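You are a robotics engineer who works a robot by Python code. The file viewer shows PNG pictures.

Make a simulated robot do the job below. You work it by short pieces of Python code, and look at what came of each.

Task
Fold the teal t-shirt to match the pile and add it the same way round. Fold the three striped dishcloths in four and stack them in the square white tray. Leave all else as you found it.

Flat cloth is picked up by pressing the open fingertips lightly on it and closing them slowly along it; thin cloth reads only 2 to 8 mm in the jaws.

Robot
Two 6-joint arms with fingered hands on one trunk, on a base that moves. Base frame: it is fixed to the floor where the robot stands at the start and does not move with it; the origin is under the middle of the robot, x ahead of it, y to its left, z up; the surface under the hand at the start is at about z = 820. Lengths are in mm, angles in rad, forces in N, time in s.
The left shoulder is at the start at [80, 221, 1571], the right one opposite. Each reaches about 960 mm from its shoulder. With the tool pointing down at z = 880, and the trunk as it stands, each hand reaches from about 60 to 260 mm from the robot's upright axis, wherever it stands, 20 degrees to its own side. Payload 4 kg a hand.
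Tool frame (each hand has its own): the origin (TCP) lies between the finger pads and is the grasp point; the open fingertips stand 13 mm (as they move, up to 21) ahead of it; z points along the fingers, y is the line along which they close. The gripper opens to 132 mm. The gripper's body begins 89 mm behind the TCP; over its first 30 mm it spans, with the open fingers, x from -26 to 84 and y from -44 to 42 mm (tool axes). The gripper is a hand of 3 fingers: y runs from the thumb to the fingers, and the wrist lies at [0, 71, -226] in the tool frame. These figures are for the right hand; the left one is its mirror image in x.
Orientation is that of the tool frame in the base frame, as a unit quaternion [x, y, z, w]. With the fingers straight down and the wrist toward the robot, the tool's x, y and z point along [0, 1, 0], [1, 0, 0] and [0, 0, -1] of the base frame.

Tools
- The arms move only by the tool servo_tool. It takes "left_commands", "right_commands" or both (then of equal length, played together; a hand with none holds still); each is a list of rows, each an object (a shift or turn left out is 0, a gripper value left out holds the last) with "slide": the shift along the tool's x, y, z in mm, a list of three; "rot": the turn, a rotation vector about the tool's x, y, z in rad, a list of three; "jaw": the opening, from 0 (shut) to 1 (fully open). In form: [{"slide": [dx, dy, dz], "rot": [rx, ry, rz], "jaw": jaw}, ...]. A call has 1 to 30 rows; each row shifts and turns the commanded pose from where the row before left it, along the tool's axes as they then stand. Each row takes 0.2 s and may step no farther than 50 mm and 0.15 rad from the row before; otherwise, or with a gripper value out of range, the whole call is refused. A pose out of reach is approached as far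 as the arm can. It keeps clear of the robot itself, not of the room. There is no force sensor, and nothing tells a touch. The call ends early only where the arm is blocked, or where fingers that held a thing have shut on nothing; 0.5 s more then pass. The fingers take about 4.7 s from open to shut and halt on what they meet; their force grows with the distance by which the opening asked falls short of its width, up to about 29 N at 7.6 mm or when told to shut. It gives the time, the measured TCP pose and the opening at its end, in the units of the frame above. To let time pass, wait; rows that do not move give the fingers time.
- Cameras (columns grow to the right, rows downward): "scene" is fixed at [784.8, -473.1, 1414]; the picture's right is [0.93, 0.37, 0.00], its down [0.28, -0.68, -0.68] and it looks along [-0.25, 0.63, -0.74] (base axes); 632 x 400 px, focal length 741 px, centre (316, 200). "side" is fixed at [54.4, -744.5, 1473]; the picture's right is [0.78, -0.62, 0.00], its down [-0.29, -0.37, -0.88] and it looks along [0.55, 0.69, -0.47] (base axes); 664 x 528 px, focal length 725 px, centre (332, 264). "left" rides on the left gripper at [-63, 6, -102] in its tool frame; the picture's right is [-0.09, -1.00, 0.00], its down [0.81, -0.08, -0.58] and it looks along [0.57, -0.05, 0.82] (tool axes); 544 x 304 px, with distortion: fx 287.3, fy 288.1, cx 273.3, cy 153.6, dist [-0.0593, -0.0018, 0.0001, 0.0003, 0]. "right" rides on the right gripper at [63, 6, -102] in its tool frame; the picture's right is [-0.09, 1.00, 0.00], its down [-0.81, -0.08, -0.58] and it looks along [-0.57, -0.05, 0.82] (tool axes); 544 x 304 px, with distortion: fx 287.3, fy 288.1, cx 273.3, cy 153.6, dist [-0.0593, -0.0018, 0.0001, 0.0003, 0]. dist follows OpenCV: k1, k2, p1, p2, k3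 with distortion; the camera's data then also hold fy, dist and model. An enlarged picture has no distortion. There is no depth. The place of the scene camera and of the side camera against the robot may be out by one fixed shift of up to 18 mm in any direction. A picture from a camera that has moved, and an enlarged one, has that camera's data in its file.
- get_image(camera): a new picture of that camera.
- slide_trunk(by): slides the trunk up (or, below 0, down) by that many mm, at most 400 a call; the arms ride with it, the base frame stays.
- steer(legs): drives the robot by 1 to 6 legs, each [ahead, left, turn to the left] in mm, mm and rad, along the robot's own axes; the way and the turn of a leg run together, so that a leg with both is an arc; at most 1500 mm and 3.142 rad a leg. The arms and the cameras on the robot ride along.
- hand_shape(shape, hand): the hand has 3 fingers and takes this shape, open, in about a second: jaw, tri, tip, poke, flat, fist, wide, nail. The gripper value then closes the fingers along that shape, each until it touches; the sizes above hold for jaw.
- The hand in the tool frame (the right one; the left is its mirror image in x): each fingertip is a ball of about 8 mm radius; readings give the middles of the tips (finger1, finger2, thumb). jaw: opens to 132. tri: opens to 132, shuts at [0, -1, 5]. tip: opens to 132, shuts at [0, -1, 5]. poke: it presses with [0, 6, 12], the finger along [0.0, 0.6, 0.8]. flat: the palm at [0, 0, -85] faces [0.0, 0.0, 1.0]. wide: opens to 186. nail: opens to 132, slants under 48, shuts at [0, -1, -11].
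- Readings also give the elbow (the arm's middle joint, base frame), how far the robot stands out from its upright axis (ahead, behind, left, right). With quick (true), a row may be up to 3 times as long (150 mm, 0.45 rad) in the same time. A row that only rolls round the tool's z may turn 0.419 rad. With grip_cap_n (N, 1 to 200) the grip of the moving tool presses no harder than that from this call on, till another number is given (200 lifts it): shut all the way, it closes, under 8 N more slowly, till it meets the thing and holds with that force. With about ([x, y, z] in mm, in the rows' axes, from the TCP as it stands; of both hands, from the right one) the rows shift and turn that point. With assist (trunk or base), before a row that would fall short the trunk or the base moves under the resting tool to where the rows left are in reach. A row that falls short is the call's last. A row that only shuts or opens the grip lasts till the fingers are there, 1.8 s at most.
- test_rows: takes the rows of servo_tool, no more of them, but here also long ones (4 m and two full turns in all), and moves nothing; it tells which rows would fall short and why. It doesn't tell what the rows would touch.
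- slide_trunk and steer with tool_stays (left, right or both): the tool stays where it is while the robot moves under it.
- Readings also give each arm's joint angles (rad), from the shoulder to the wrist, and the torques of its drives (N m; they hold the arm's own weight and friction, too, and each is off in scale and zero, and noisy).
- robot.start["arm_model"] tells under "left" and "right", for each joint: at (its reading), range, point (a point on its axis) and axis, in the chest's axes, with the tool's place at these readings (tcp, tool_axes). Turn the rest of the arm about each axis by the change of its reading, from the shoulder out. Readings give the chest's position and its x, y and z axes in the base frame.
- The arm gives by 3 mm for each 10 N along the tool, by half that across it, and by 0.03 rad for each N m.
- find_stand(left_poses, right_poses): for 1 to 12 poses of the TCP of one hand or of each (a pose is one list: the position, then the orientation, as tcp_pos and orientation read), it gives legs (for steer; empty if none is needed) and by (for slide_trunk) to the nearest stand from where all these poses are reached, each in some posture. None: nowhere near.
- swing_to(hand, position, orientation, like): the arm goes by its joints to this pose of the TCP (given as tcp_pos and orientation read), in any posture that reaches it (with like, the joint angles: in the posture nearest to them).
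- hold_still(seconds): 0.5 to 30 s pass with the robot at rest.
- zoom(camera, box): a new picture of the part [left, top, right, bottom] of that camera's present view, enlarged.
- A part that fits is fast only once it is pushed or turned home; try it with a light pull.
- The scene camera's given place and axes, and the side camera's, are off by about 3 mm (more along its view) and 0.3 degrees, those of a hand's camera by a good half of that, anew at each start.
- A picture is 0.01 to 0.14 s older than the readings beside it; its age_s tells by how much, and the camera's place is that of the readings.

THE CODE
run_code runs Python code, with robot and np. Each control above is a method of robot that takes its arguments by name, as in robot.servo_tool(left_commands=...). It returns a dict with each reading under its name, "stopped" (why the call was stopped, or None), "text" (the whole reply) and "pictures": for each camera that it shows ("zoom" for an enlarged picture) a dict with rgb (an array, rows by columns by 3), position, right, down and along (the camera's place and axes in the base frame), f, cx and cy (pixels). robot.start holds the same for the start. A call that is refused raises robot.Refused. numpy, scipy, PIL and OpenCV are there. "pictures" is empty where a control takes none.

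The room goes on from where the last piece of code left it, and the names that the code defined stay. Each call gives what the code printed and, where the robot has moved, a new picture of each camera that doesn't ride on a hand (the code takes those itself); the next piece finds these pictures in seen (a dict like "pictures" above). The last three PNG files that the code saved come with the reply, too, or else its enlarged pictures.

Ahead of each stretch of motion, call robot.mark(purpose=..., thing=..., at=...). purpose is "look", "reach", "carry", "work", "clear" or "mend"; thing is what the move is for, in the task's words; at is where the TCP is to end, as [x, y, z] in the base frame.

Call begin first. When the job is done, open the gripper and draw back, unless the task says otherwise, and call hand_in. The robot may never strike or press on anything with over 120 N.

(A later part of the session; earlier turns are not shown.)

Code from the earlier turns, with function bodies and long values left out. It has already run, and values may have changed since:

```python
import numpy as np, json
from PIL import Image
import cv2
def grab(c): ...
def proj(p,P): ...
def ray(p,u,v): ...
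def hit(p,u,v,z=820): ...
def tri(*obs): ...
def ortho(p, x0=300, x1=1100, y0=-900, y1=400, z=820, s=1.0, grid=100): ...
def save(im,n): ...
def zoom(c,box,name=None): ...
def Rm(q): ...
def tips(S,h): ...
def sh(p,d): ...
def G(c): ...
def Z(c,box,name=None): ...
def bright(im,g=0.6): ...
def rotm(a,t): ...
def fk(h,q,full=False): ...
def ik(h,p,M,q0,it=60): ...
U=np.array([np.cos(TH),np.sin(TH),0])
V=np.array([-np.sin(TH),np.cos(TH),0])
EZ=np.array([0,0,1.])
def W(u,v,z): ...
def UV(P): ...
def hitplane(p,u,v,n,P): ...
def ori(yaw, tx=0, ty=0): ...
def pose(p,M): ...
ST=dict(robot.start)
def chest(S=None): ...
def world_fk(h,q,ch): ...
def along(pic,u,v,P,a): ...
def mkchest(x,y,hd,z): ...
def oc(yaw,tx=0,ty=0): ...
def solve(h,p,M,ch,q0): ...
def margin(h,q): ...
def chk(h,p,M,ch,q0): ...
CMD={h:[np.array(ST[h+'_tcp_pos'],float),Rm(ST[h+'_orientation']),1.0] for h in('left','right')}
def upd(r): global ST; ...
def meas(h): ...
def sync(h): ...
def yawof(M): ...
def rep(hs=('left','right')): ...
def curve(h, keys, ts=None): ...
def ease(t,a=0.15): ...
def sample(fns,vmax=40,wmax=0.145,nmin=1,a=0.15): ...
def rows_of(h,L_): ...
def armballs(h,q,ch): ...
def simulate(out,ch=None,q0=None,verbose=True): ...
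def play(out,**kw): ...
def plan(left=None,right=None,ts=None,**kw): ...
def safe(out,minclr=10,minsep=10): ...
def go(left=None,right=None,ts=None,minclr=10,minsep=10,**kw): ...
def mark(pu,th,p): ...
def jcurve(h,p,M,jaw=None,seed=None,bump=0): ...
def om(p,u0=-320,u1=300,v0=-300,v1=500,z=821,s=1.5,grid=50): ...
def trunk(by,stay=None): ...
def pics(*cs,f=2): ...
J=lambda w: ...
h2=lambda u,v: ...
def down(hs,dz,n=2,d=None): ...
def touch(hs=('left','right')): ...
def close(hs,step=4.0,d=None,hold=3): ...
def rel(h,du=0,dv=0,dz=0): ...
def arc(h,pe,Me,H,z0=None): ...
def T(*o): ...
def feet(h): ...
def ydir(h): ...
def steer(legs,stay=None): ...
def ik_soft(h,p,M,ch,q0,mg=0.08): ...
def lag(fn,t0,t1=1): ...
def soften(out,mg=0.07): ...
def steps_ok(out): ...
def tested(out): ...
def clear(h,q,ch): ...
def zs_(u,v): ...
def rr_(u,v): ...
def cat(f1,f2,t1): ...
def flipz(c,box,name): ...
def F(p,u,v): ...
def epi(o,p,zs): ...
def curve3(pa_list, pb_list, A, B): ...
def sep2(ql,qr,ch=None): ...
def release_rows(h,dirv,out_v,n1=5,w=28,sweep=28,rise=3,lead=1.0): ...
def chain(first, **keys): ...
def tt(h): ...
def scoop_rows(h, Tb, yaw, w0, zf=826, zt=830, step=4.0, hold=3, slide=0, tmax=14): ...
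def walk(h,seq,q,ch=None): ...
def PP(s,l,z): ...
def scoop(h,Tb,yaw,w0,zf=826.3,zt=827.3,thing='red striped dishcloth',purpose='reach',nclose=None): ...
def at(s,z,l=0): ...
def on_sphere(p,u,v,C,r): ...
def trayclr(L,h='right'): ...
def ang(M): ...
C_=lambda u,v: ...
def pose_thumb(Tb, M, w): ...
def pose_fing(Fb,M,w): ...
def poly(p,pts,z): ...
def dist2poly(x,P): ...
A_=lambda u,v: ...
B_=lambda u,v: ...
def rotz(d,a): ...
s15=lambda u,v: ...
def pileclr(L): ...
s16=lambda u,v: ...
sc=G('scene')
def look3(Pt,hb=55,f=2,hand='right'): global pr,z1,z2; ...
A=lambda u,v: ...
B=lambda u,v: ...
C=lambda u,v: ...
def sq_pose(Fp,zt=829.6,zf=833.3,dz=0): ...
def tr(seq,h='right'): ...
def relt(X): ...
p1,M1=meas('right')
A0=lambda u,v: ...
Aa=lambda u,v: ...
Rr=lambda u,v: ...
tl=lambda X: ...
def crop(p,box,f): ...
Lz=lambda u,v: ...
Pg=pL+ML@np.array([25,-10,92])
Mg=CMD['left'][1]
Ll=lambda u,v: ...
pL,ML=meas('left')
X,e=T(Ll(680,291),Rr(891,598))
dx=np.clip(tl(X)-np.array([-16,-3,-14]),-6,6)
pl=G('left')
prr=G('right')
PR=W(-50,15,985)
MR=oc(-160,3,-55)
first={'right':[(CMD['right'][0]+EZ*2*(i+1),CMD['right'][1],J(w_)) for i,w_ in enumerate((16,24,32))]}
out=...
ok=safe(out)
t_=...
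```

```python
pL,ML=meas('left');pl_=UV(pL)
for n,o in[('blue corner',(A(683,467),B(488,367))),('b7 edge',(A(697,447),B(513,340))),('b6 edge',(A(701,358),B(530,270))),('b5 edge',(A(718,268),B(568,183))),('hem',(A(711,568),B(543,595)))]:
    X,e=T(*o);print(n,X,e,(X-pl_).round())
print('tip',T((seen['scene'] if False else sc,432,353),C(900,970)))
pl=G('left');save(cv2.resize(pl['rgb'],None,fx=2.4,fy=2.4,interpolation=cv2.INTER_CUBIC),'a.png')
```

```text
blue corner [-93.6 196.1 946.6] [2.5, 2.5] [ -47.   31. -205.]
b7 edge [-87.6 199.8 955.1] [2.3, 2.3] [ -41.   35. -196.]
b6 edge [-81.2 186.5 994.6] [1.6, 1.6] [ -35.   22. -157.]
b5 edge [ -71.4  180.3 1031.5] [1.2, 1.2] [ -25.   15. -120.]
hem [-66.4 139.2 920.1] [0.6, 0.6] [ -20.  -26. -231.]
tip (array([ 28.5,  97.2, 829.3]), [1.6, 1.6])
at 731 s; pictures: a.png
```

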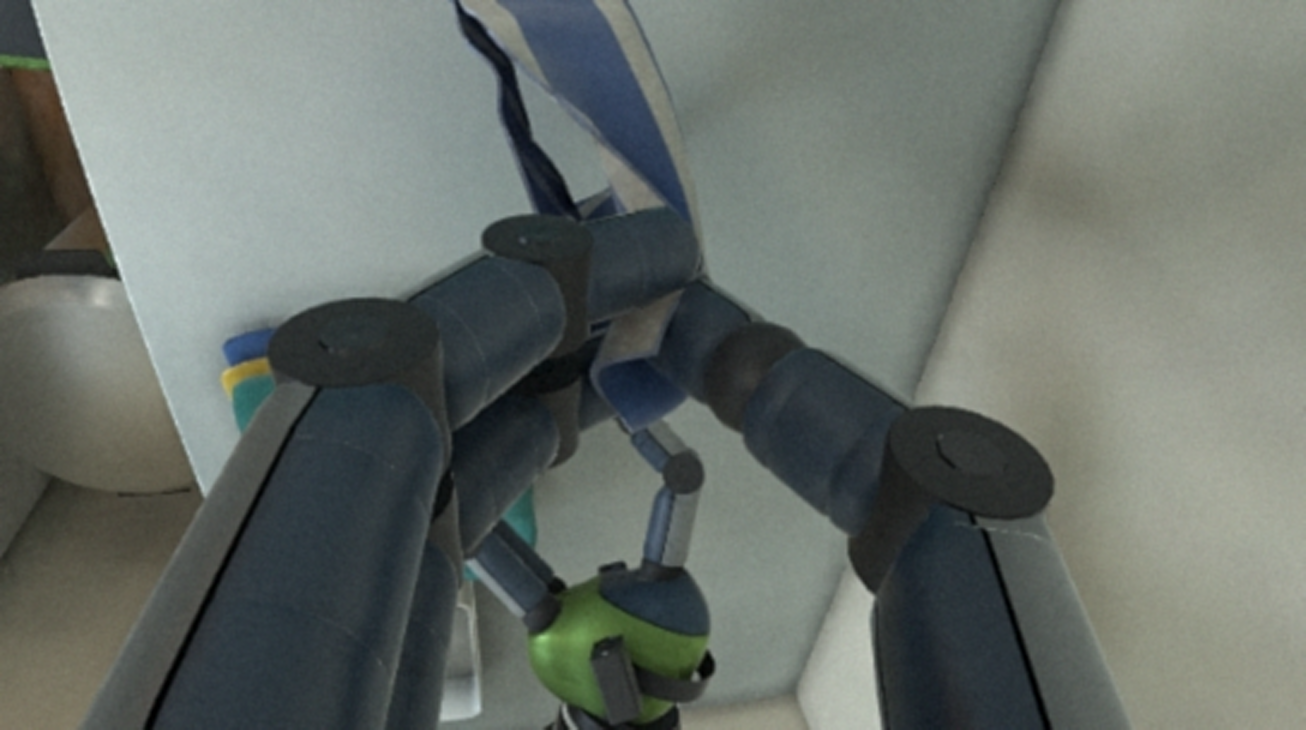

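```python
mark('carry','blue striped dishcloth',W(-40,185,1178))
out=plan(left=[(W(-40,175,1176),oc(-165,8,20),0),(W(-40,185,1178),oc(-125,0,45),0)],vmax=15,wmax=0.09)
ok=safe(out)
t_=robot.test_rows(left_commands=rows_of('left',out['left']))['text'].split('\n')[0];print(t_,ok)
if ok and 'every row' in t_:
    play(out);rep(('left',))
```

```text
rows 16 [ikerr,jmargin,clear,dq] {'left': [0, 0.34, (36, 'elbow/left'), 0.1]} sep 177 {'left': [-0.61, 0.07, 0.0, 2.22, -0.78, -1.59, -1.46]}
every row is in reach True
left uvz [ -41.   186.  1178.8] err [-1.2  0.9  0.8] ang 0.001 w 0.0 tipz [1166.4 1184.  1176.4] q [-0.62, 0.065, 0.0, 2.241, -0.787, -1.597, -1.466] clr (59, 'elbow/left')
t 734.5 chest [124.0, -31.0, 1509.5]
at 734 s; pictures: scene, side
```

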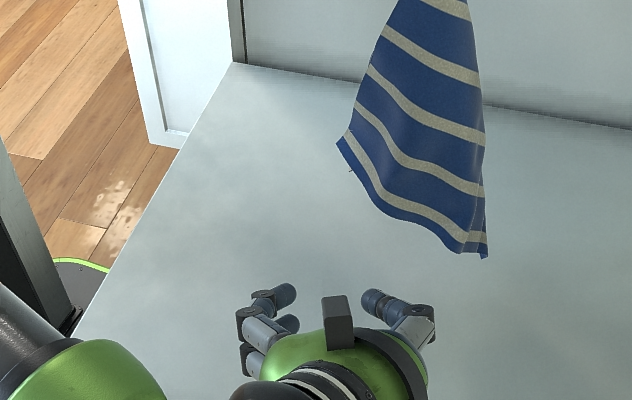

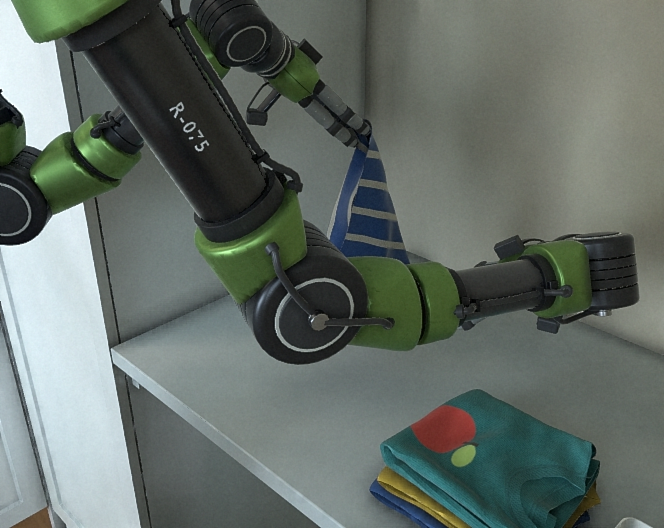

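```python
look3(W(-45,160,1000),hb=135)
pl=G('left');save(cv2.resize(pl['rgb'],None,fx=2.4,fy=2.4,interpolation=cv2.INTER_CUBIC),'c.png')
```

```text
at 735 s; pictures: a.png, b.png, c.png
```

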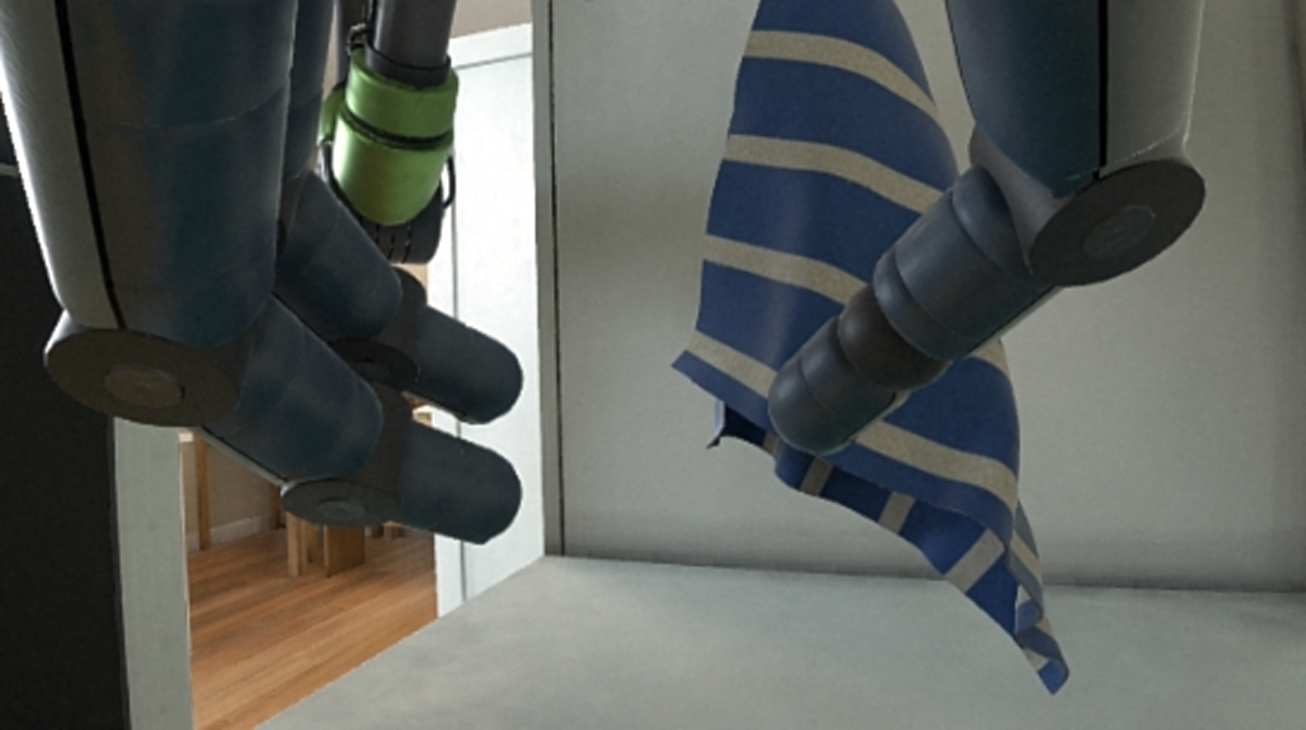

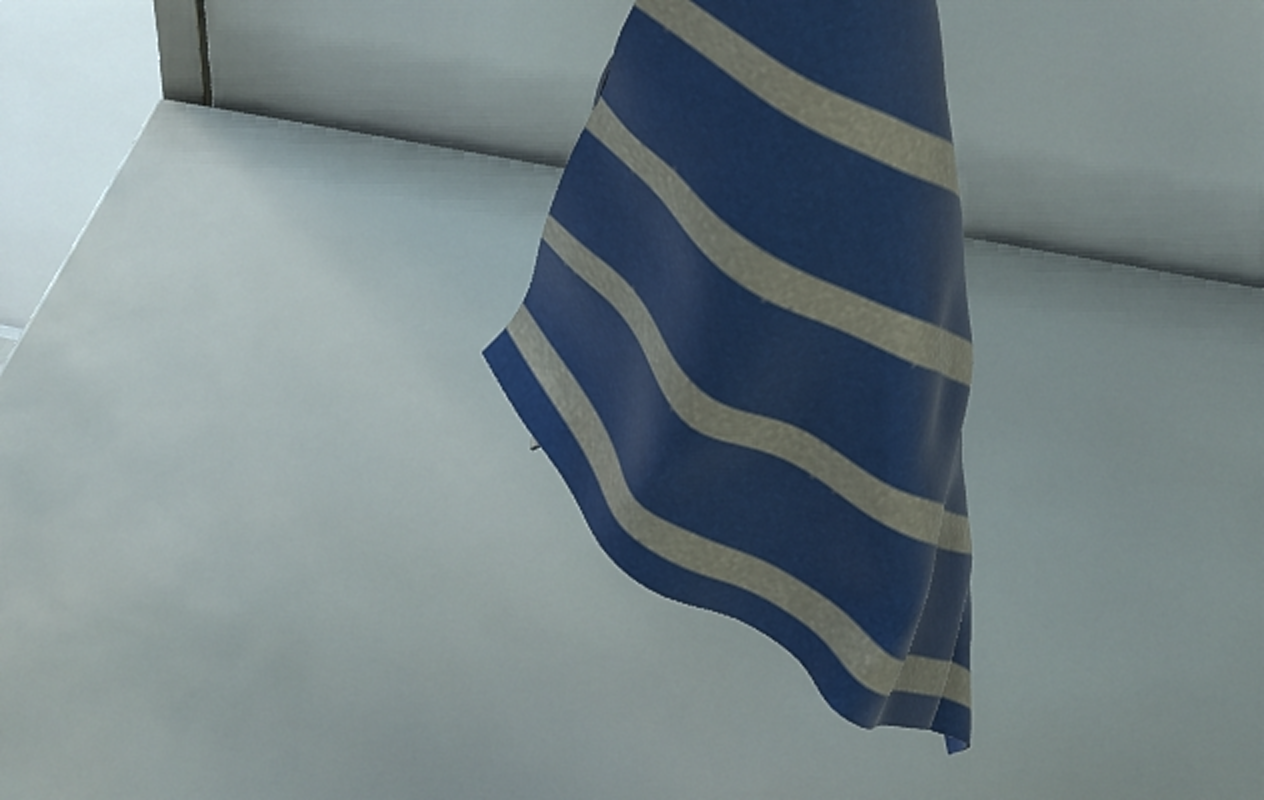

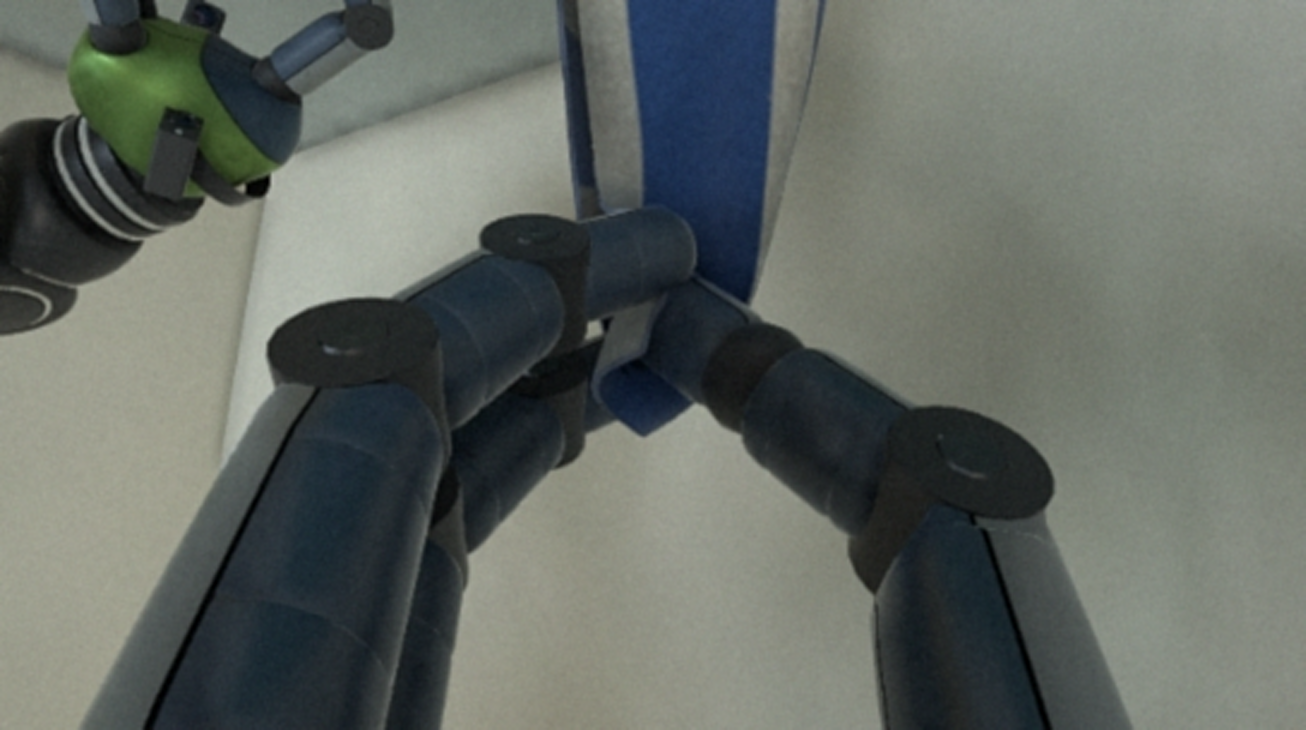

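```python
pL,ML=meas('left');pl_=UV(pL)
for n,o in[('blue corner',(A(672,365),B(483,352))),('b7 edge',(A(690,340),B(516,316))),('b6 edge',(A(705,246),B(545,226))),('b5 edge',(A(726,148),B(593,114))),('white corner',(A(707,447),B(532,449))),('tip',(A(1053,693),B(952,752)))]:
    X,e=T(*o);print(n,X,e,(X-pl_).round())
print('hem',curve3([(720,397),(765,428),(860,480),(940,505)],[(483,352),(540,447),(600,550),(670,600),(750,620),(820,680),(870,728)],A,B))
q=np.array(ST['right_joint angles']);ql=np.array(ST['left_joint angles'])
for yaw in(-170,-180,-190,-200,-215):
  for ty in(-55,-75):
    qq=q
    for s in(0.33,0.66,1): qq,e=solve('right',W(-50-30*s,15+125*s,985),oc(-160+(yaw+160)*s,0,-55+(ty+55)*s),chest(),qq)
    print(yaw,ty,qq.round(2),round(e),sep2(ql,qq))
```

```text
blue corner [-89.1 176.3 992.2] [0.4, 0.4] [ -48.  -10. -187.]
b7 edge [ -81.9  181.  1002.4] [0.8, 0.8] [ -41.   -5. -176.]
b6 edge [ -73.5  174.2 1040. ] [0.4, 0.4] [ -32.  -12. -139.]
b5 edge [ -63.1  171.6 1078. ] [0.7, 0.7] [ -22.  -14. -101.]
white corner [-75.2 177.7 958.3] [0.5, 0.5] [ -34.   -8. -220.]
tip [ 53.4 176.4 868.7] [0.5, 0.5] [  94.  -10. -310.]
hem [([-65.0, 153.0, 980.0], 0.0), ([-46.0, 134.0, 970.0], 0.2), ([-16.0, 137.0, 953.0], 0.2), ([9.0, 130.0, 947.0], 0.0)]
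-170 -55 [ 0.04  0.08  0.    1.53  1.06 -1.18  2.97] 0 130
-170 -75 [ 0.12  0.15  0.    1.23  1.42 -1.24  2.84] 0 160
-180 -55 [ 0.03 -0.01  0.    1.64  0.99 -1.03  3.  ] 19 134
-180 -75 [ 0.12  0.03  0.    1.37  1.43 -1.08  2.89] 0 160
-190 -55 [ 0.01 -0.1   0.    1.73  0.9  -0.87  3.  ] 52 138
-190 -75 [ 0.1  -0.07  0.    1.49  1.44 -0.89  2.94] 0 160
-200 -55 [-0.03 -0.17  0.    1.81  0.73 -0.72  3.  ] 99 140
-200 -75 [ 0.05 -0.17  0.    1.59  1.44 -0.67  2.97] 0 160
-215 -55 [-0.11 -0.22  0.    1.94  0.27 -0.62  3.  ] 217 130
-215 -75 [-0.08 -0.29  0.    1.69  1.45 -0.28  3.  ] 8 163
at 735 s; pictures: none, as the robot has not moved
```

```python
ql=np.array(ST['left_joint angles']);qr=np.array(ST['right_joint angles'])
qr2=qr
for s in(0.33,0.66,1): qr2,e=solve('right',W(-50+20*s,15+125*s,985),oc(-160-10*s,10*s,-55-8*s),chest(),qr2)
print(qr2.round(2),e)
for a in[(-40,-20,35),(-40,-15,45),(-35,-25,25),(-50,-15,45)]:
  for P_ in[W(-40,200,1170),W(-20,230,1165)]:
    qq=ql
    for s in np.linspace(0.2,1,5): qq,e=solve('left',pL+(P_-pL)*s,oc(-125+(a[0]+125)*s,a[1]*s,45+(a[2]-45)*s),chest(),qq)
    print(a,UV(P_),qq.round(2),round(e),clear('left',qq,chest()),sep2(qq,qr),sep2(qq,qr2))
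```

```text
[ 0.07  0.21  0.    1.25  1.37 -1.13  2.68] 0.03174815799860805
(-40, -20, 35) [ -40.  200. 1170.] [-0.75  0.48  0.    1.84 -0.91 -2.01 -0.26] 201 (84, 'upper/left') 178 167
(-40, -20, 35) [ -20.  230. 1165.] [-0.66  0.45  0.    1.84 -0.9  -2.01 -0.31] 182 (76, 'upper/left') 204 166
(-40, -15, 45) [ -40.  200. 1170.] [-0.8   0.51  0.    1.67 -1.08 -2.01 -0.25] 196 (89, 'upper/left') 151 137
(-40, -15, 45) [ -20.  230. 1165.] [-0.72  0.48  0.    1.69 -1.07 -2.01 -0.29] 176 (81, 'upper/left') 177 136
(-35, -25, 25) [ -40.  200. 1170.] [-0.68  0.46  0.    1.97 -0.68 -2.01 -0.15] 217 (78, 'upper/left') 207 185
(-35, -25, 25) [ -20.  230. 1165.] [-0.59  0.44  0.    1.96 -0.67 -2.01 -0.21] 199 (68, 'upper/left') 231 196
(-50, -15, 45) [ -40.  200. 1170.] [-0.79  0.44  0.    1.76 -1.11 -2.01 -0.41] 157 (88, 'upper/left') 156 140
(-50, -15, 45) [ -20.  230. 1165.] [-0.71  0.41  0.    1.78 -1.09 -2.01 -0.45] 137 (80, 'upper/left') 184 143
at 735 s; pictures: none, as the robot has not moved
```

```python
c0,C0=chest()
for dz in(0,60):
  ch=(c0+EZ*dz,C0)
  for a in[(-85,0,45),(-70,-15,45),(-70,-25,45),(-55,-30,45),(-70,-15,65),(-55,-25,65)]:
    P_=W(-10,200,1135);qq=ql
    for s in np.linspace(0.2,1,5): qq,e=solve('left',pL+(P_-pL)*s,oc(-125+(a[0]+125)*s,a[1]*s,45+(a[2]-45)*s),ch,qq)
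    print(dz,a,qq.round(2),round(e),clear('left',qq,ch),sep2(qq,qr,ch))
for yaw,tx,ty in[(-200,0,-75),(-200,15,-65),(-200,25,-60),(-215,15,-75),(-215,25,-65),(-230,15,-80),(-230,25,-70)]:
    qq=qr
    for s in np.linspace(0.2,1,5): qq,e=solve('right',W(-50+20*s,15+150*s,985-30*s),oc(-160+(yaw+160)*s,tx*s,-55+(ty+55)*s),chest(),qq)
    Mz=oc(yaw,tx,ty)[:,2];print((yaw,tx,ty),qq.round(2),round(e),'point az',round(np.degrees(np.arctan2(Mz@V,Mz@U))),'el',round(np.degrees(np.arcsin(Mz[2]))),clear('right',qq,chest()))
```

```text
0 (-85, 0, 45) [-0.71  0.27  0.    1.81 -1.14 -2.01 -0.92] 1 (65, 'elbow/left') 172
0 (-70, -15, 45) [-0.69  0.3   0.    1.82 -0.97 -2.01 -0.58] 45 (65, 'elbow/left') 186
0 (-70, -25, 45) [-0.66  0.23  0.    1.92 -0.83 -2.01 -0.45] 24 (55, 'elbow/left') 191
0 (-55, -30, 45) [-0.69  0.29  0.    1.84 -0.8  -2.01 -0.15] 61 (64, 'elbow/left') 171
0 (-70, -15, 65) [-0.79  0.24  0.    1.71 -1.18 -2.01 -0.27] 11 (72, 'elbow/left') 120
0 (-55, -25, 65) [-0.79  0.34  0.    1.6  -1.08 -2.01  0.06] 59 (86, 'elbow/left') 125
60 (-85, 0, 45) [-0.71  0.22  0.    1.7  -1.07 -1.94 -0.76] 0 (60, 'elbow/left') 144
60 (-70, -15, 45) [-0.68  0.24  0.    1.71 -0.89 -2.01 -0.42] 14 (59, 'elbow/left') 148
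60 (-70, -25, 45) [-0.66  0.17  0.    1.81 -0.77 -1.97 -0.32] 0 (53, 'elbow/left') 155
60 (-55, -30, 45) [-0.68  0.24  0.    1.72 -0.72 -2.01 -0.01] 21 (58, 'elbow/left') 127
60 (-70, -15, 65) [-0.79  0.21  0.    1.57 -1.11 -1.97 -0.1 ] 0 (69, 'elbow/left') 109
60 (-55, -25, 65) [-0.79  0.31  0.    1.45 -0.98 -2.01  0.23] 30 (81, 'elbow/left') 84
(-200, 0, -75) [-0.04 -0.02  0.    1.34  1.58 -0.57  2.82] 0 point az 70 el -15 (60, 'wrist/top')
(-200, 15, -65) [-0.1  -0.08  0.    1.46  1.64 -0.45  2.51] 0 point az 63 el -24 (95, 'cam/top')
(-200, 25, -60) [-0.14 -0.12  0.    1.49  1.88 -0.38  2.12] 0 point az 56 el -27 (104, 'cam/top')
(-215, 15, -75) [-0.19 -0.14  0.    1.4   2.64 -0.32  1.68] 0 point az 51 el -14 (75, 'cam/top')
(-215, 25, -65) [-0.27 -0.18  0.    1.49  2.86 -0.23  1.04] 43 point az 44 el -23 (98, 'cam/top')
(-230, 15, -80) [-0.3  -0.16  0.    1.33  2.86 -0.48  0.87] 153 point az 37 el -10 (67, 'cam/top')
(-230, 25, -70) [-0.39 -0.18  0.    1.4   2.86 -0.5   0.35] 205 point az 31 el -18 (112, 'wrist/top')
at 735 s; pictures: none, as the robot has not moved
```

```python
MR=oc(-208,18,-68);Cp=W(-39,160,945);PR=Cp-MR[:,2]*85;print(UV(PR))
mark('reach','blue striped dishcloth',Cp)
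out=plan(left=[(W(-25,193,1160),oc(-104,-4,47),0),(W(-10,200,1140),oc(-85,-8,49),0),(W(-10,200,1128),oc(-84,-8,49),0)],
   right=[(W(-72,45,982),oc(-180,8,-60),J(44)),(W(-86,82,978),oc(-202,16,-66),J(44)),(PR,MR,J(44))],ts=[0.4,0.8,1],vmax=15,wmax=0.085)
ok=safe(out)
t_=robot.test_rows(left_commands=rows_of('left',out['left']),right_commands=rows_of('right',out['right']))['text'].split('\n')[0];print(t_,ok)
if ok and 'every row' in t_:
    play(out);rep()
```

```text
[-84.7  95.  975.3]
rows 14 [ikerr,jmargin,clear,dq] {'left': [0, 0.04, (56, 'elbow/left'), 0.07], 'right': [0, 0.25, (39, 'cam/top'), 0.11]} sep 152 {'left': [-0.7, 0.21, 0.0, 1.87, -1.05, -1.96, -0.75], 'right': [0.1, -0.27, 0.0, 1.64, 1.76, -0.54, 2.39]}
every row is in reach True
left uvz [ -11.   200.8 1129.3] err [-1.1  0.7  1.3] ang 0.003 w 0.0 tipz [1116.9 1135.5 1126.5] q [-0.707, 0.202, 0.0, 1.887, -1.054, -1.965, -0.759] clr (59, 'elbow/left')
right uvz [-86.   95.6 977.4] err [-1.4  0.4  2.1] ang 0.004 w 43.2 tipz [955.5 977.7 985.2] q [0.101, -0.286, 0.0, 1.667, 1.745, -0.538, 2.405] clr (44, 'cam/top')
t 738.3 chest [122.9, -31.0, 1509.5]
at 738 s; pictures: scene, side
```

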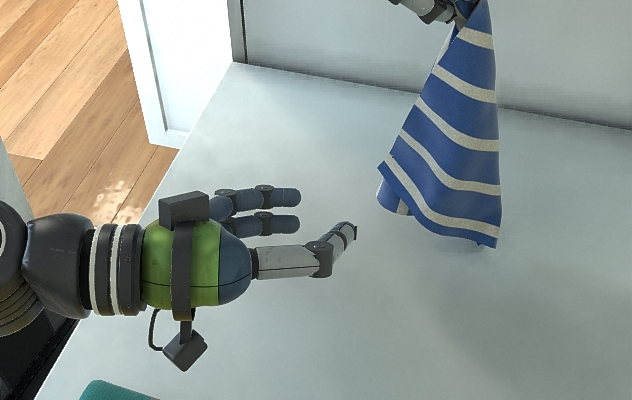

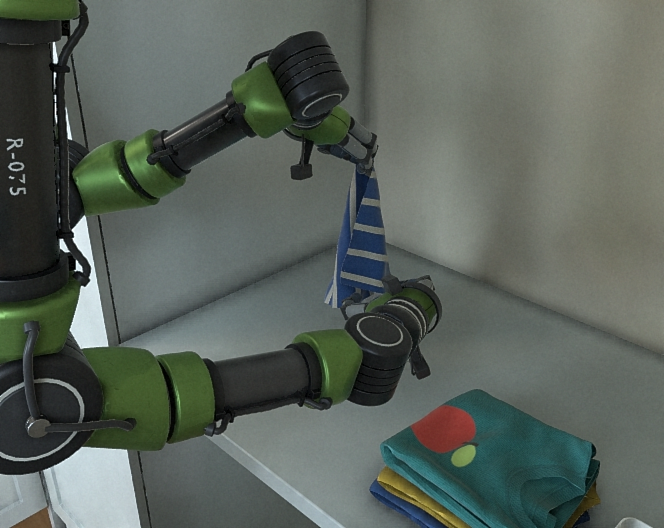

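```python
look3(Cp+EZ*15,hb=75)
```

```text
at 740 s; pictures: a.png, b.png, c.png
```

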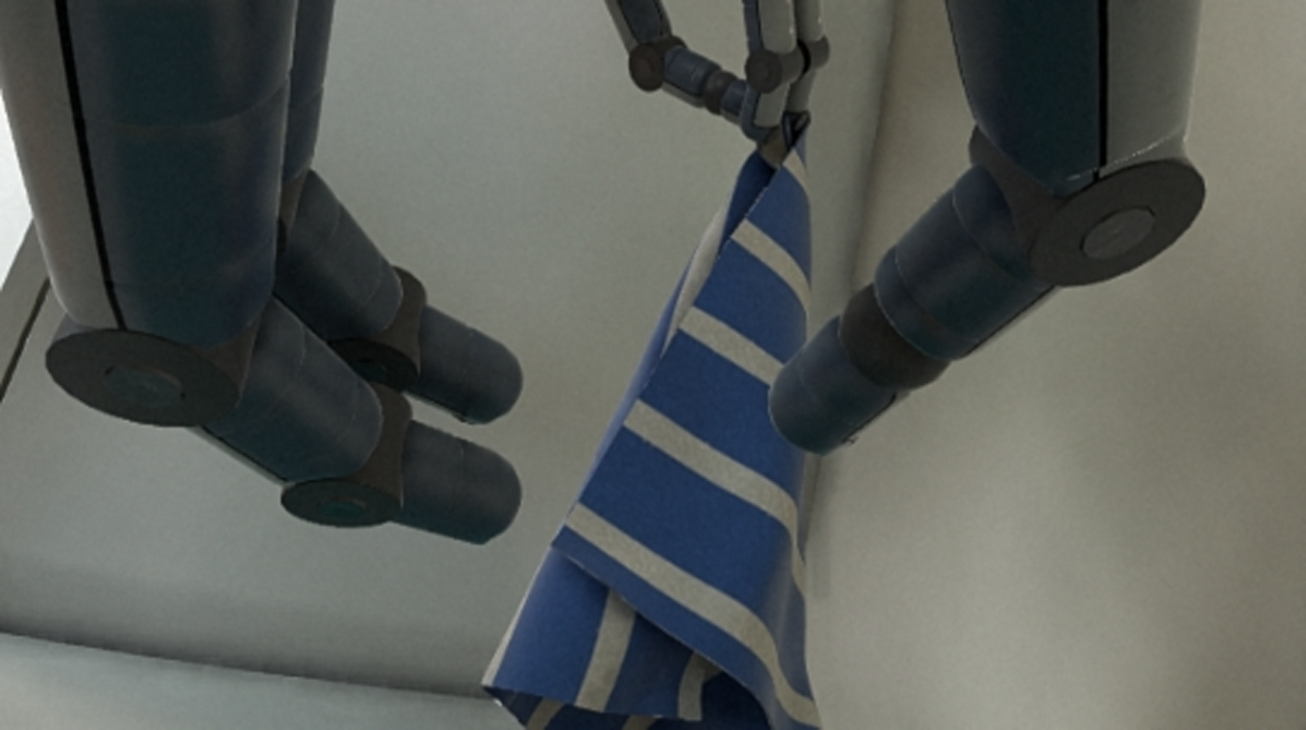

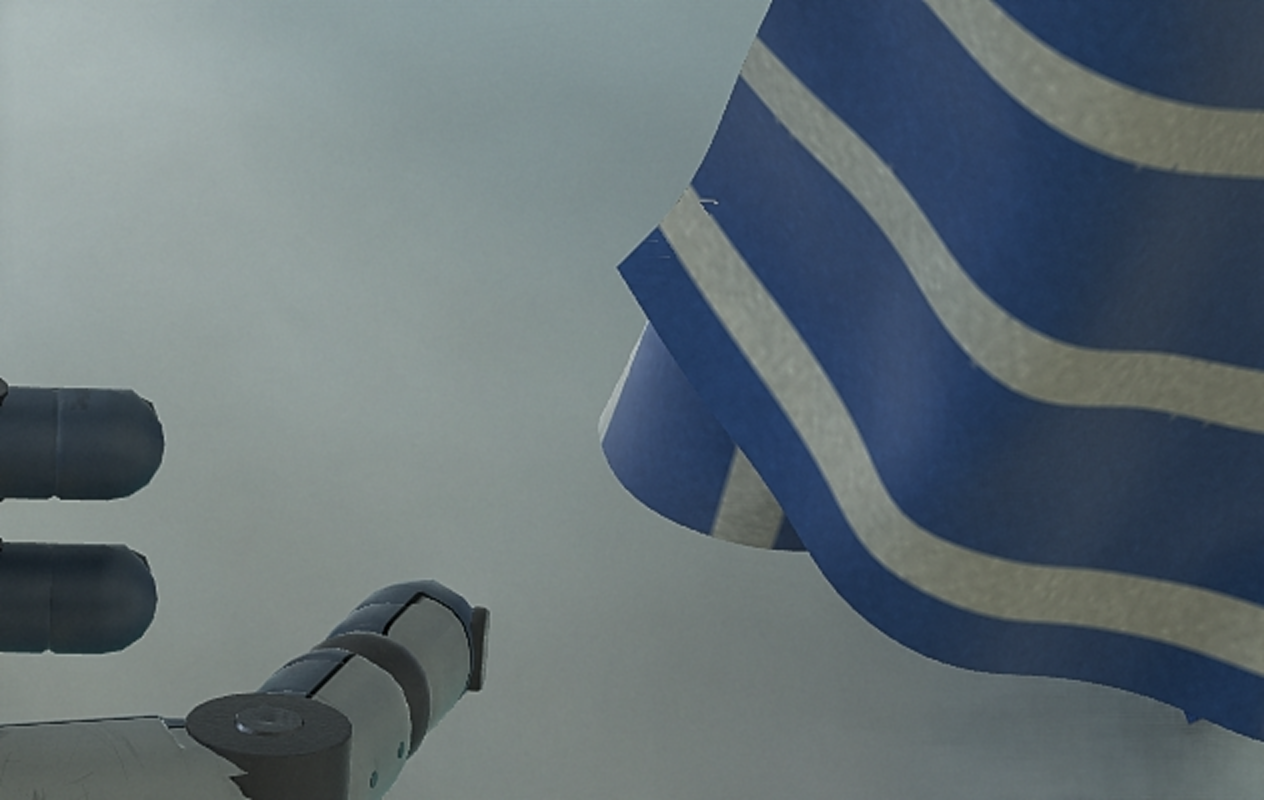

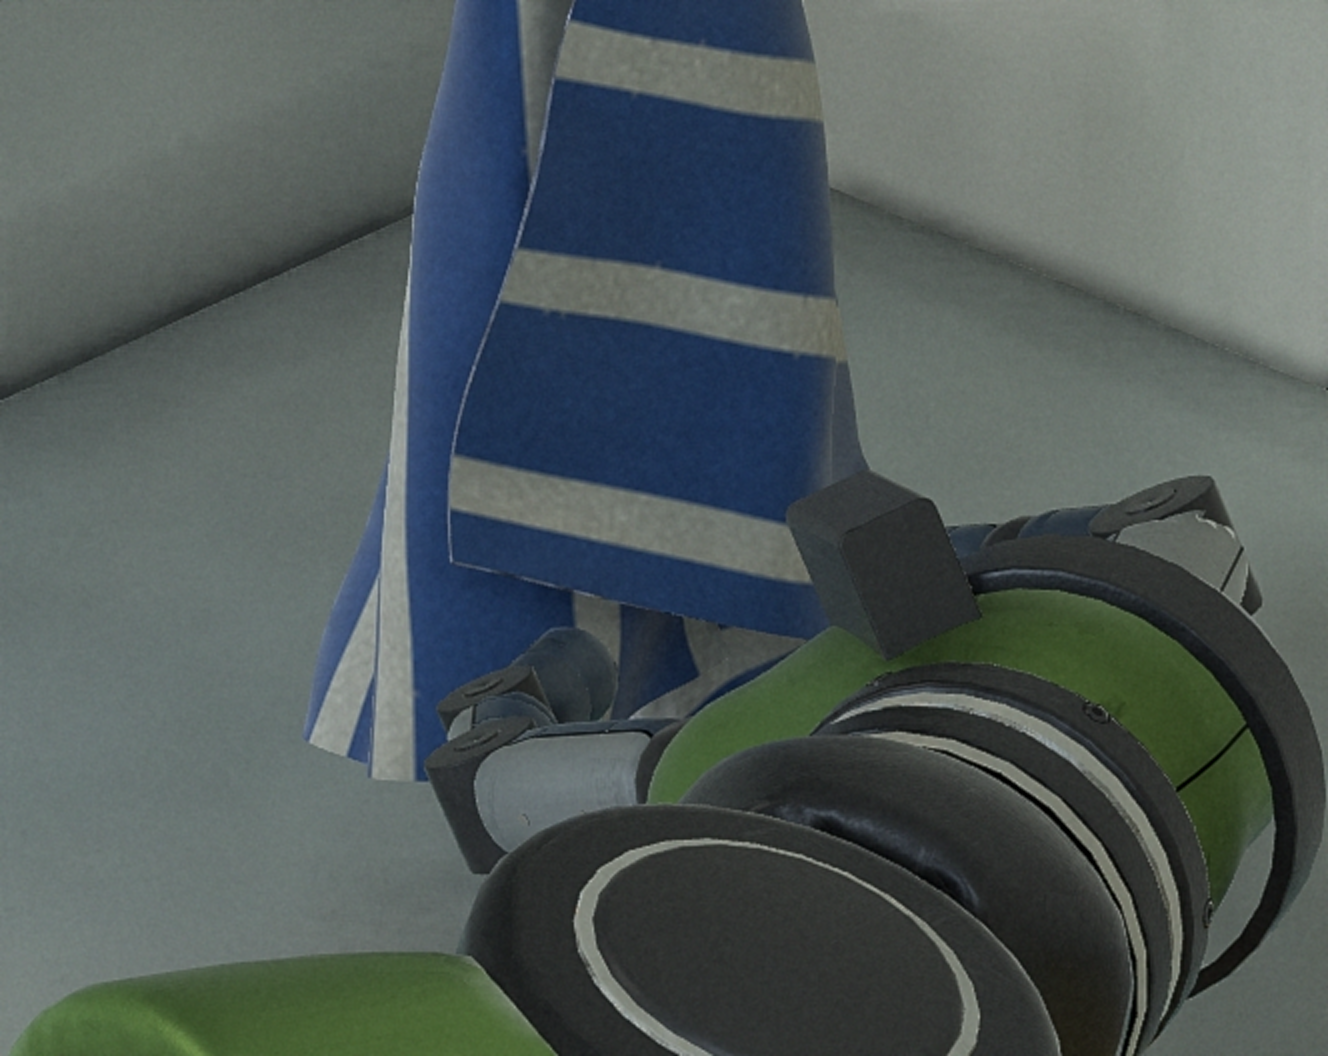

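```python
import inspect
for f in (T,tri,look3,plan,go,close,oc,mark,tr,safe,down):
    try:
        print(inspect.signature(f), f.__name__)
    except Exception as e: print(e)
print(T(A(552,545),B(618,267),C(452,562)))
print(T(A(565,525),B(660,227),C(450,508)))
print(T(A(580,503),B(692,186),C(452,456)))
print(T(A(622,425),B(740,76),C(500,302)))
print(T(A(638,400),B(757,38),C(518,250)))
print(CMD)
```

```text
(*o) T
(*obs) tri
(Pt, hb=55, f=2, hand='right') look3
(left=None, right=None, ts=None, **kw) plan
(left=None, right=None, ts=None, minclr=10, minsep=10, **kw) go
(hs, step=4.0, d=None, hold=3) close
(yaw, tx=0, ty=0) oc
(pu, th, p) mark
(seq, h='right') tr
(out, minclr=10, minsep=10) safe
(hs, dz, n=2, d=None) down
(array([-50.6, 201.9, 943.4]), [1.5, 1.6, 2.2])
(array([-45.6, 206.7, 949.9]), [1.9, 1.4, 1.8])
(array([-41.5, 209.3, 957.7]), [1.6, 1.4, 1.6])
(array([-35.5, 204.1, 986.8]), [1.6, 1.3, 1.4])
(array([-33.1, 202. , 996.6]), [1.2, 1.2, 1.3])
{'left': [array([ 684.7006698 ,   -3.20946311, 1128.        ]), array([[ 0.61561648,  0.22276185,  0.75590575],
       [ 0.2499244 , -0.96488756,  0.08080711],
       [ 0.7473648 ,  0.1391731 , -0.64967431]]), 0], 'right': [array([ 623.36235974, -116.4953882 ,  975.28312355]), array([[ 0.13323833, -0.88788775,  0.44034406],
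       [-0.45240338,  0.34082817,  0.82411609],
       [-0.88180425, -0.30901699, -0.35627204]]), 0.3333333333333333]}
at 740 s; pictures: none, as the robot has not moved
```

```python
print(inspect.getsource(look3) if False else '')
look3(W(-45,195,965),hb=75)
print(meas('right') if False else '')
```

```text
at 740 s; pictures: a.png, b.png, c.png
```

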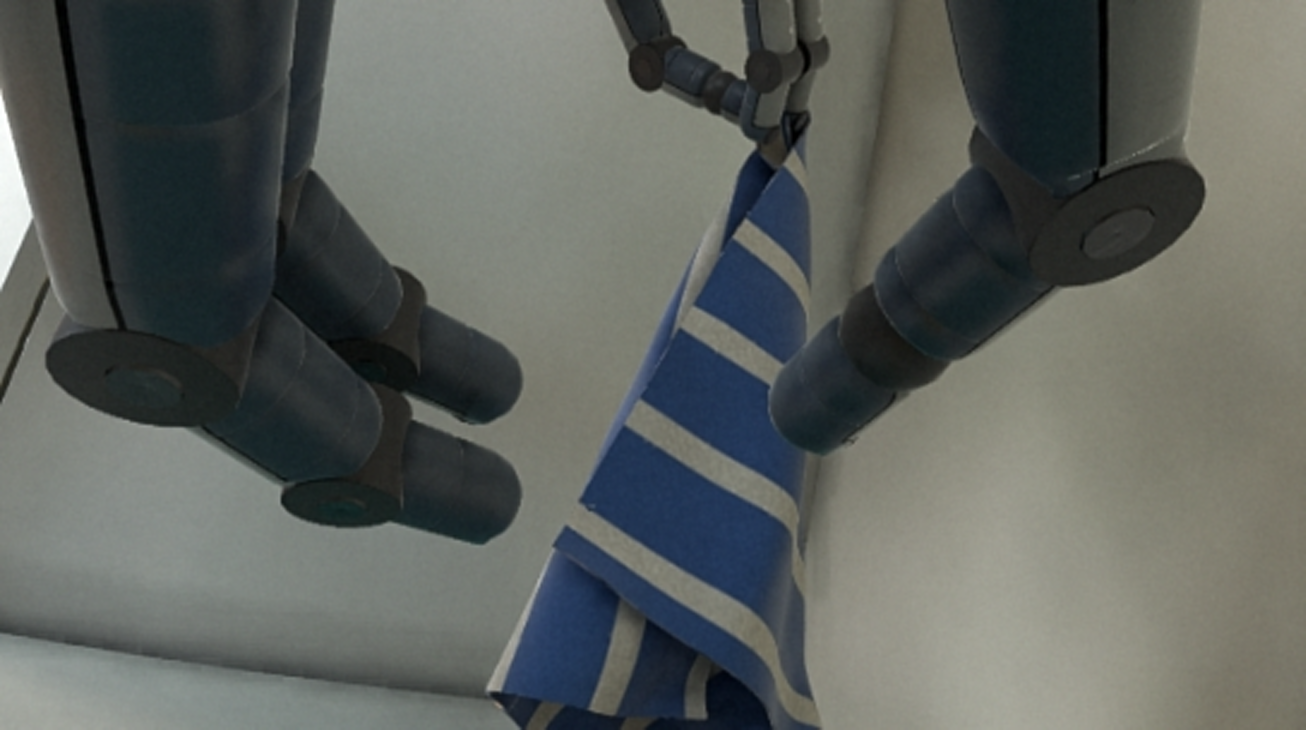

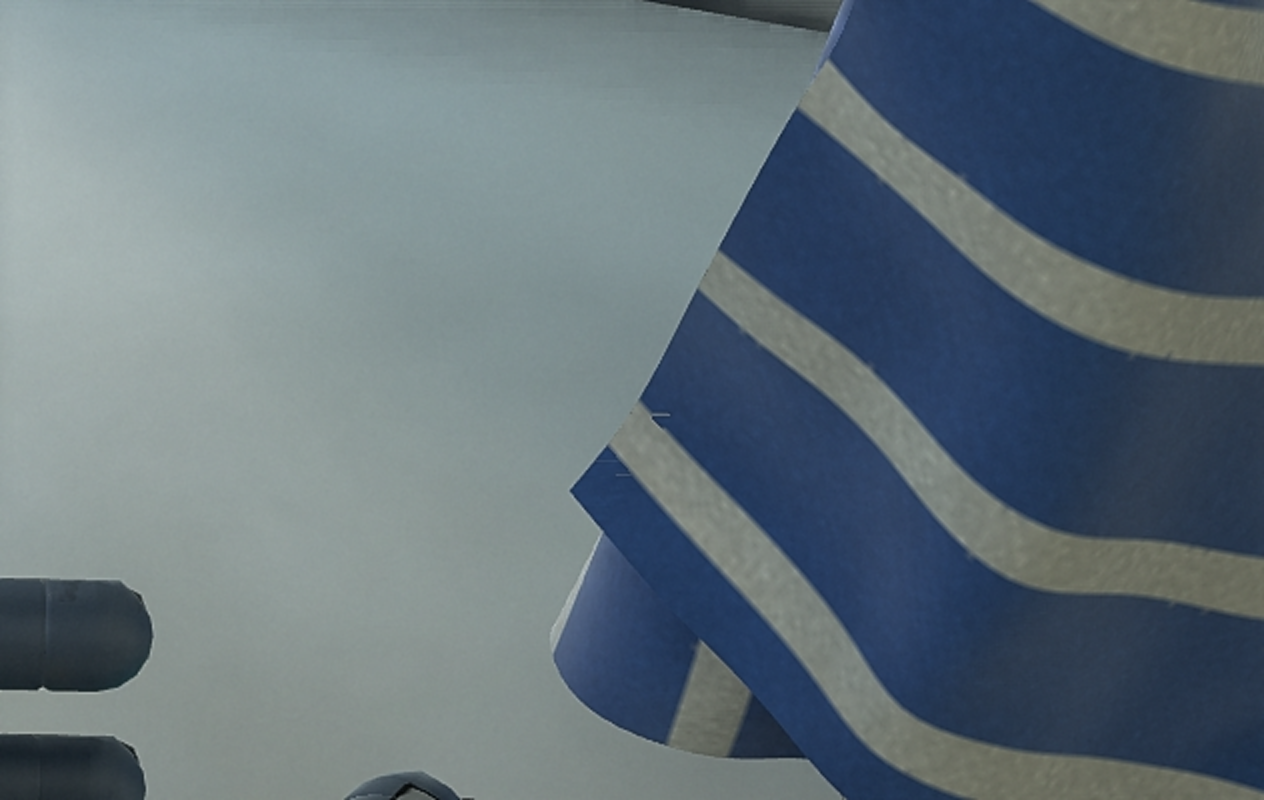

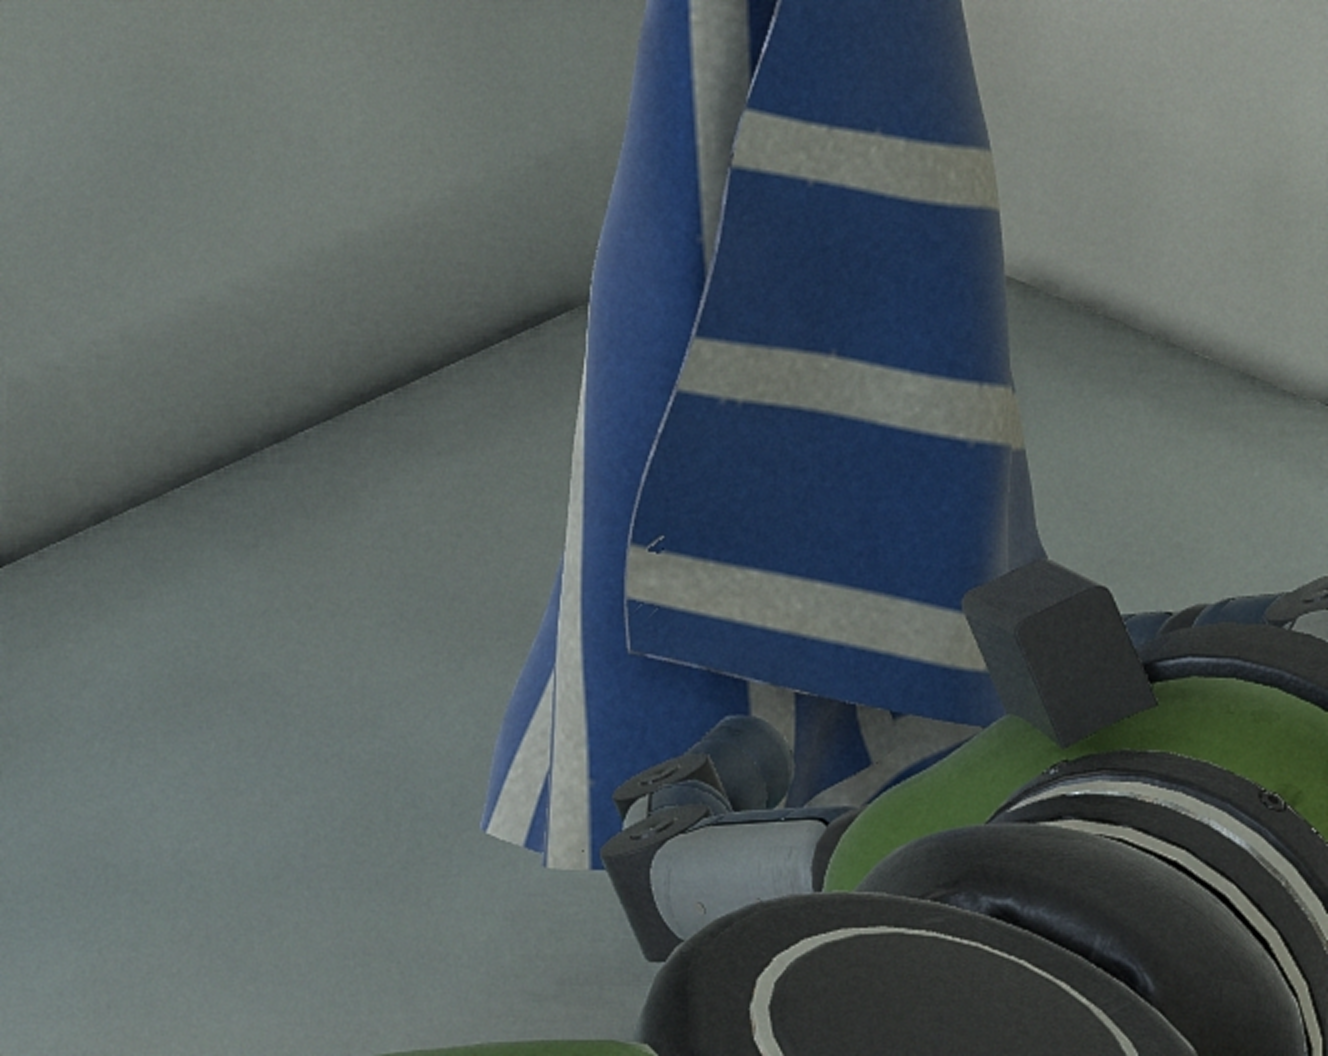

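```python
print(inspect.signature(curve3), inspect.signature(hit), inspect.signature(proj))
print(A(1,1)[1:] , type(A(1,1)[0]))
def rayof(o):
    p,x,y=o
    return o
def match(o, f, pts, n=60):
    best=None
    pts=np.array(pts,float)
    for i in range(len(pts)-1):
        for s in np.linspace(0,1,n):
            q=pts[i]*(1-s)+pts[i+1]*s
            r=T(o,f(*q))
            e=sum(r[1])
            if best is None or e<best[0]: best=(e,r[0],q)
    return best
hemB=[(570,490),(640,577),(700,640),(780,725),(840,798)]
for c in [(628,652),(690,667),(750,682),(850,705),(930,718)]:
    print(c,match(C(*c),B,hemB))
print('edge')
print(T(A(552,545),B(570,490),C(628,652)))
print(T(A(565,525),B(608,446),C(626,598)))
print(T(A(580,503),B(639,400),C(629,545)))
print(T(A(622,425),B(697,290),C(677,391)))
print(T(A(638,400),B(720,250),C(696,338)))
print(T(A(678,327),B(797,107),C(730,166)))
print(T(A(690,306),B(827,60),C(746,110)))
print('white col')
print(T(A(490,693),B(552,650),C(590,868)))
print(T(A(590,712),B(668,744)))
print(T(A(620,714),B(730,757)))
```

```text
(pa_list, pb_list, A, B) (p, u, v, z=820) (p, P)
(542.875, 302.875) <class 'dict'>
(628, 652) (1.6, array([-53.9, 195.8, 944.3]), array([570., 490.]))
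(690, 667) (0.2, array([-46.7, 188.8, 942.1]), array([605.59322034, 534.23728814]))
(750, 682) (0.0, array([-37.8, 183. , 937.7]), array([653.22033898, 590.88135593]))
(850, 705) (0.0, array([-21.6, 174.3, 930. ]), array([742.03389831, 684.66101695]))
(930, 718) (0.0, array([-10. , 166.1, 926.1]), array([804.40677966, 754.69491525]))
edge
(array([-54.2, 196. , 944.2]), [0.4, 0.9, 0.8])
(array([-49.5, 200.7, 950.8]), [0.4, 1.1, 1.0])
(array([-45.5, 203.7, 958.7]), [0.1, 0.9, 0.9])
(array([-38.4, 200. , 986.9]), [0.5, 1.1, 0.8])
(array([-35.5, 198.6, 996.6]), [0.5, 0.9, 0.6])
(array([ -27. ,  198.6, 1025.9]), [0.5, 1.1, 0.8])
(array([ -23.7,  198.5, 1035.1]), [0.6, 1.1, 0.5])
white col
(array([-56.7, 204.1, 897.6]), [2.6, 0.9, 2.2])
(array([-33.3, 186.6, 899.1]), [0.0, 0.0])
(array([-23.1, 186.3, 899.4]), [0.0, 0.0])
at 740 s; pictures: none, as the robot has not moved
```

```python
print({h:np.round(J[h],2) for h in J})
am=robot.start['arm_model']
for h in ('left','right'):
    print(h,[np.round(j['range'],2).tolist() for j in am[h]['joints']] if 'joints' in am[h] else am[h].keys())
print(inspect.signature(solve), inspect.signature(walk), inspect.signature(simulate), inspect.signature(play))
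ks=list(globals().keys())
print(ks[-40:])
p1=G('left'); p2=G('scene'); p3=G('side')
from PIL import Image
Image.fromarray(p1['rgb']).resize((1306,730),Image.LANCZOS).save('a.png')
Image.fromarray(p2['rgb']).resize((1264,800),Image.LANCZOS).save('b.png')
Image.fromarray(p3['rgb']).resize((1328,1056),Image.LANCZOS).save('c.png')
```

```text
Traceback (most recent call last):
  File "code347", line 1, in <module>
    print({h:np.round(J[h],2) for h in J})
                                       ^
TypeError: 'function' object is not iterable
at 740 s; pictures: none, as the robot has not moved
```

```python
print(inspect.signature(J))
am=robot.start['arm_model']
print(type(ST), ST.keys() if isinstance(ST,dict) else '')
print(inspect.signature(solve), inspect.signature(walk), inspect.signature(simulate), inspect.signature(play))
ks=list(globals().keys())
print(ks[-60:])
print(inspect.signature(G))
p1=G('left'); p2=G('scene'); p3=G('side')
from PIL import Image
Image.fromarray(p1['rgb']).resize((1306,730),Image.LANCZOS).save('a.png')
Image.fromarray(p2['rgb']).resize((1264,800),Image.LANCZOS).save('b.png')
Image.fromarray(p3['rgb']).resize((1328,1056),Image.LANCZOS).save('c.png')
```

```text
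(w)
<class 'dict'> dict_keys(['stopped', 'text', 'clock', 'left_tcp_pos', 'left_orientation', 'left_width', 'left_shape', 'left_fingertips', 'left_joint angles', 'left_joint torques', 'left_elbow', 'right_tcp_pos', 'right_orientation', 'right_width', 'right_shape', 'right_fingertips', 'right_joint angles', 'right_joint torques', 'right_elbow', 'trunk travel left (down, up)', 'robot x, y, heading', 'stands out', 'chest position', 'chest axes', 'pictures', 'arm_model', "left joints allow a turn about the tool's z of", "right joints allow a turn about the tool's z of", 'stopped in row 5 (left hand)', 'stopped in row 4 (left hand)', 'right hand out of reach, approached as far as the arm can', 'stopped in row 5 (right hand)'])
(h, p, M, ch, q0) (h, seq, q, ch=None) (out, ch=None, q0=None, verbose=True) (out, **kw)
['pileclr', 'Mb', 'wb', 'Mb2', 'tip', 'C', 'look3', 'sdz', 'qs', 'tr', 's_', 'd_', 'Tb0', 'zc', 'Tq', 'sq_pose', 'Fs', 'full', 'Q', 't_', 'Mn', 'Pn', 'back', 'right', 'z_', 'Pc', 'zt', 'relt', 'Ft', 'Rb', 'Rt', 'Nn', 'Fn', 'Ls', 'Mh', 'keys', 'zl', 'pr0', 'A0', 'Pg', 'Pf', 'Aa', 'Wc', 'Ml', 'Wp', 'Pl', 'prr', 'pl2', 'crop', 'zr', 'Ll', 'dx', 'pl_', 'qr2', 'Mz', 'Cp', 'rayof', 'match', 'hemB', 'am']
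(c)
at 740 s; pictures: a.png, b.png, c.png
```

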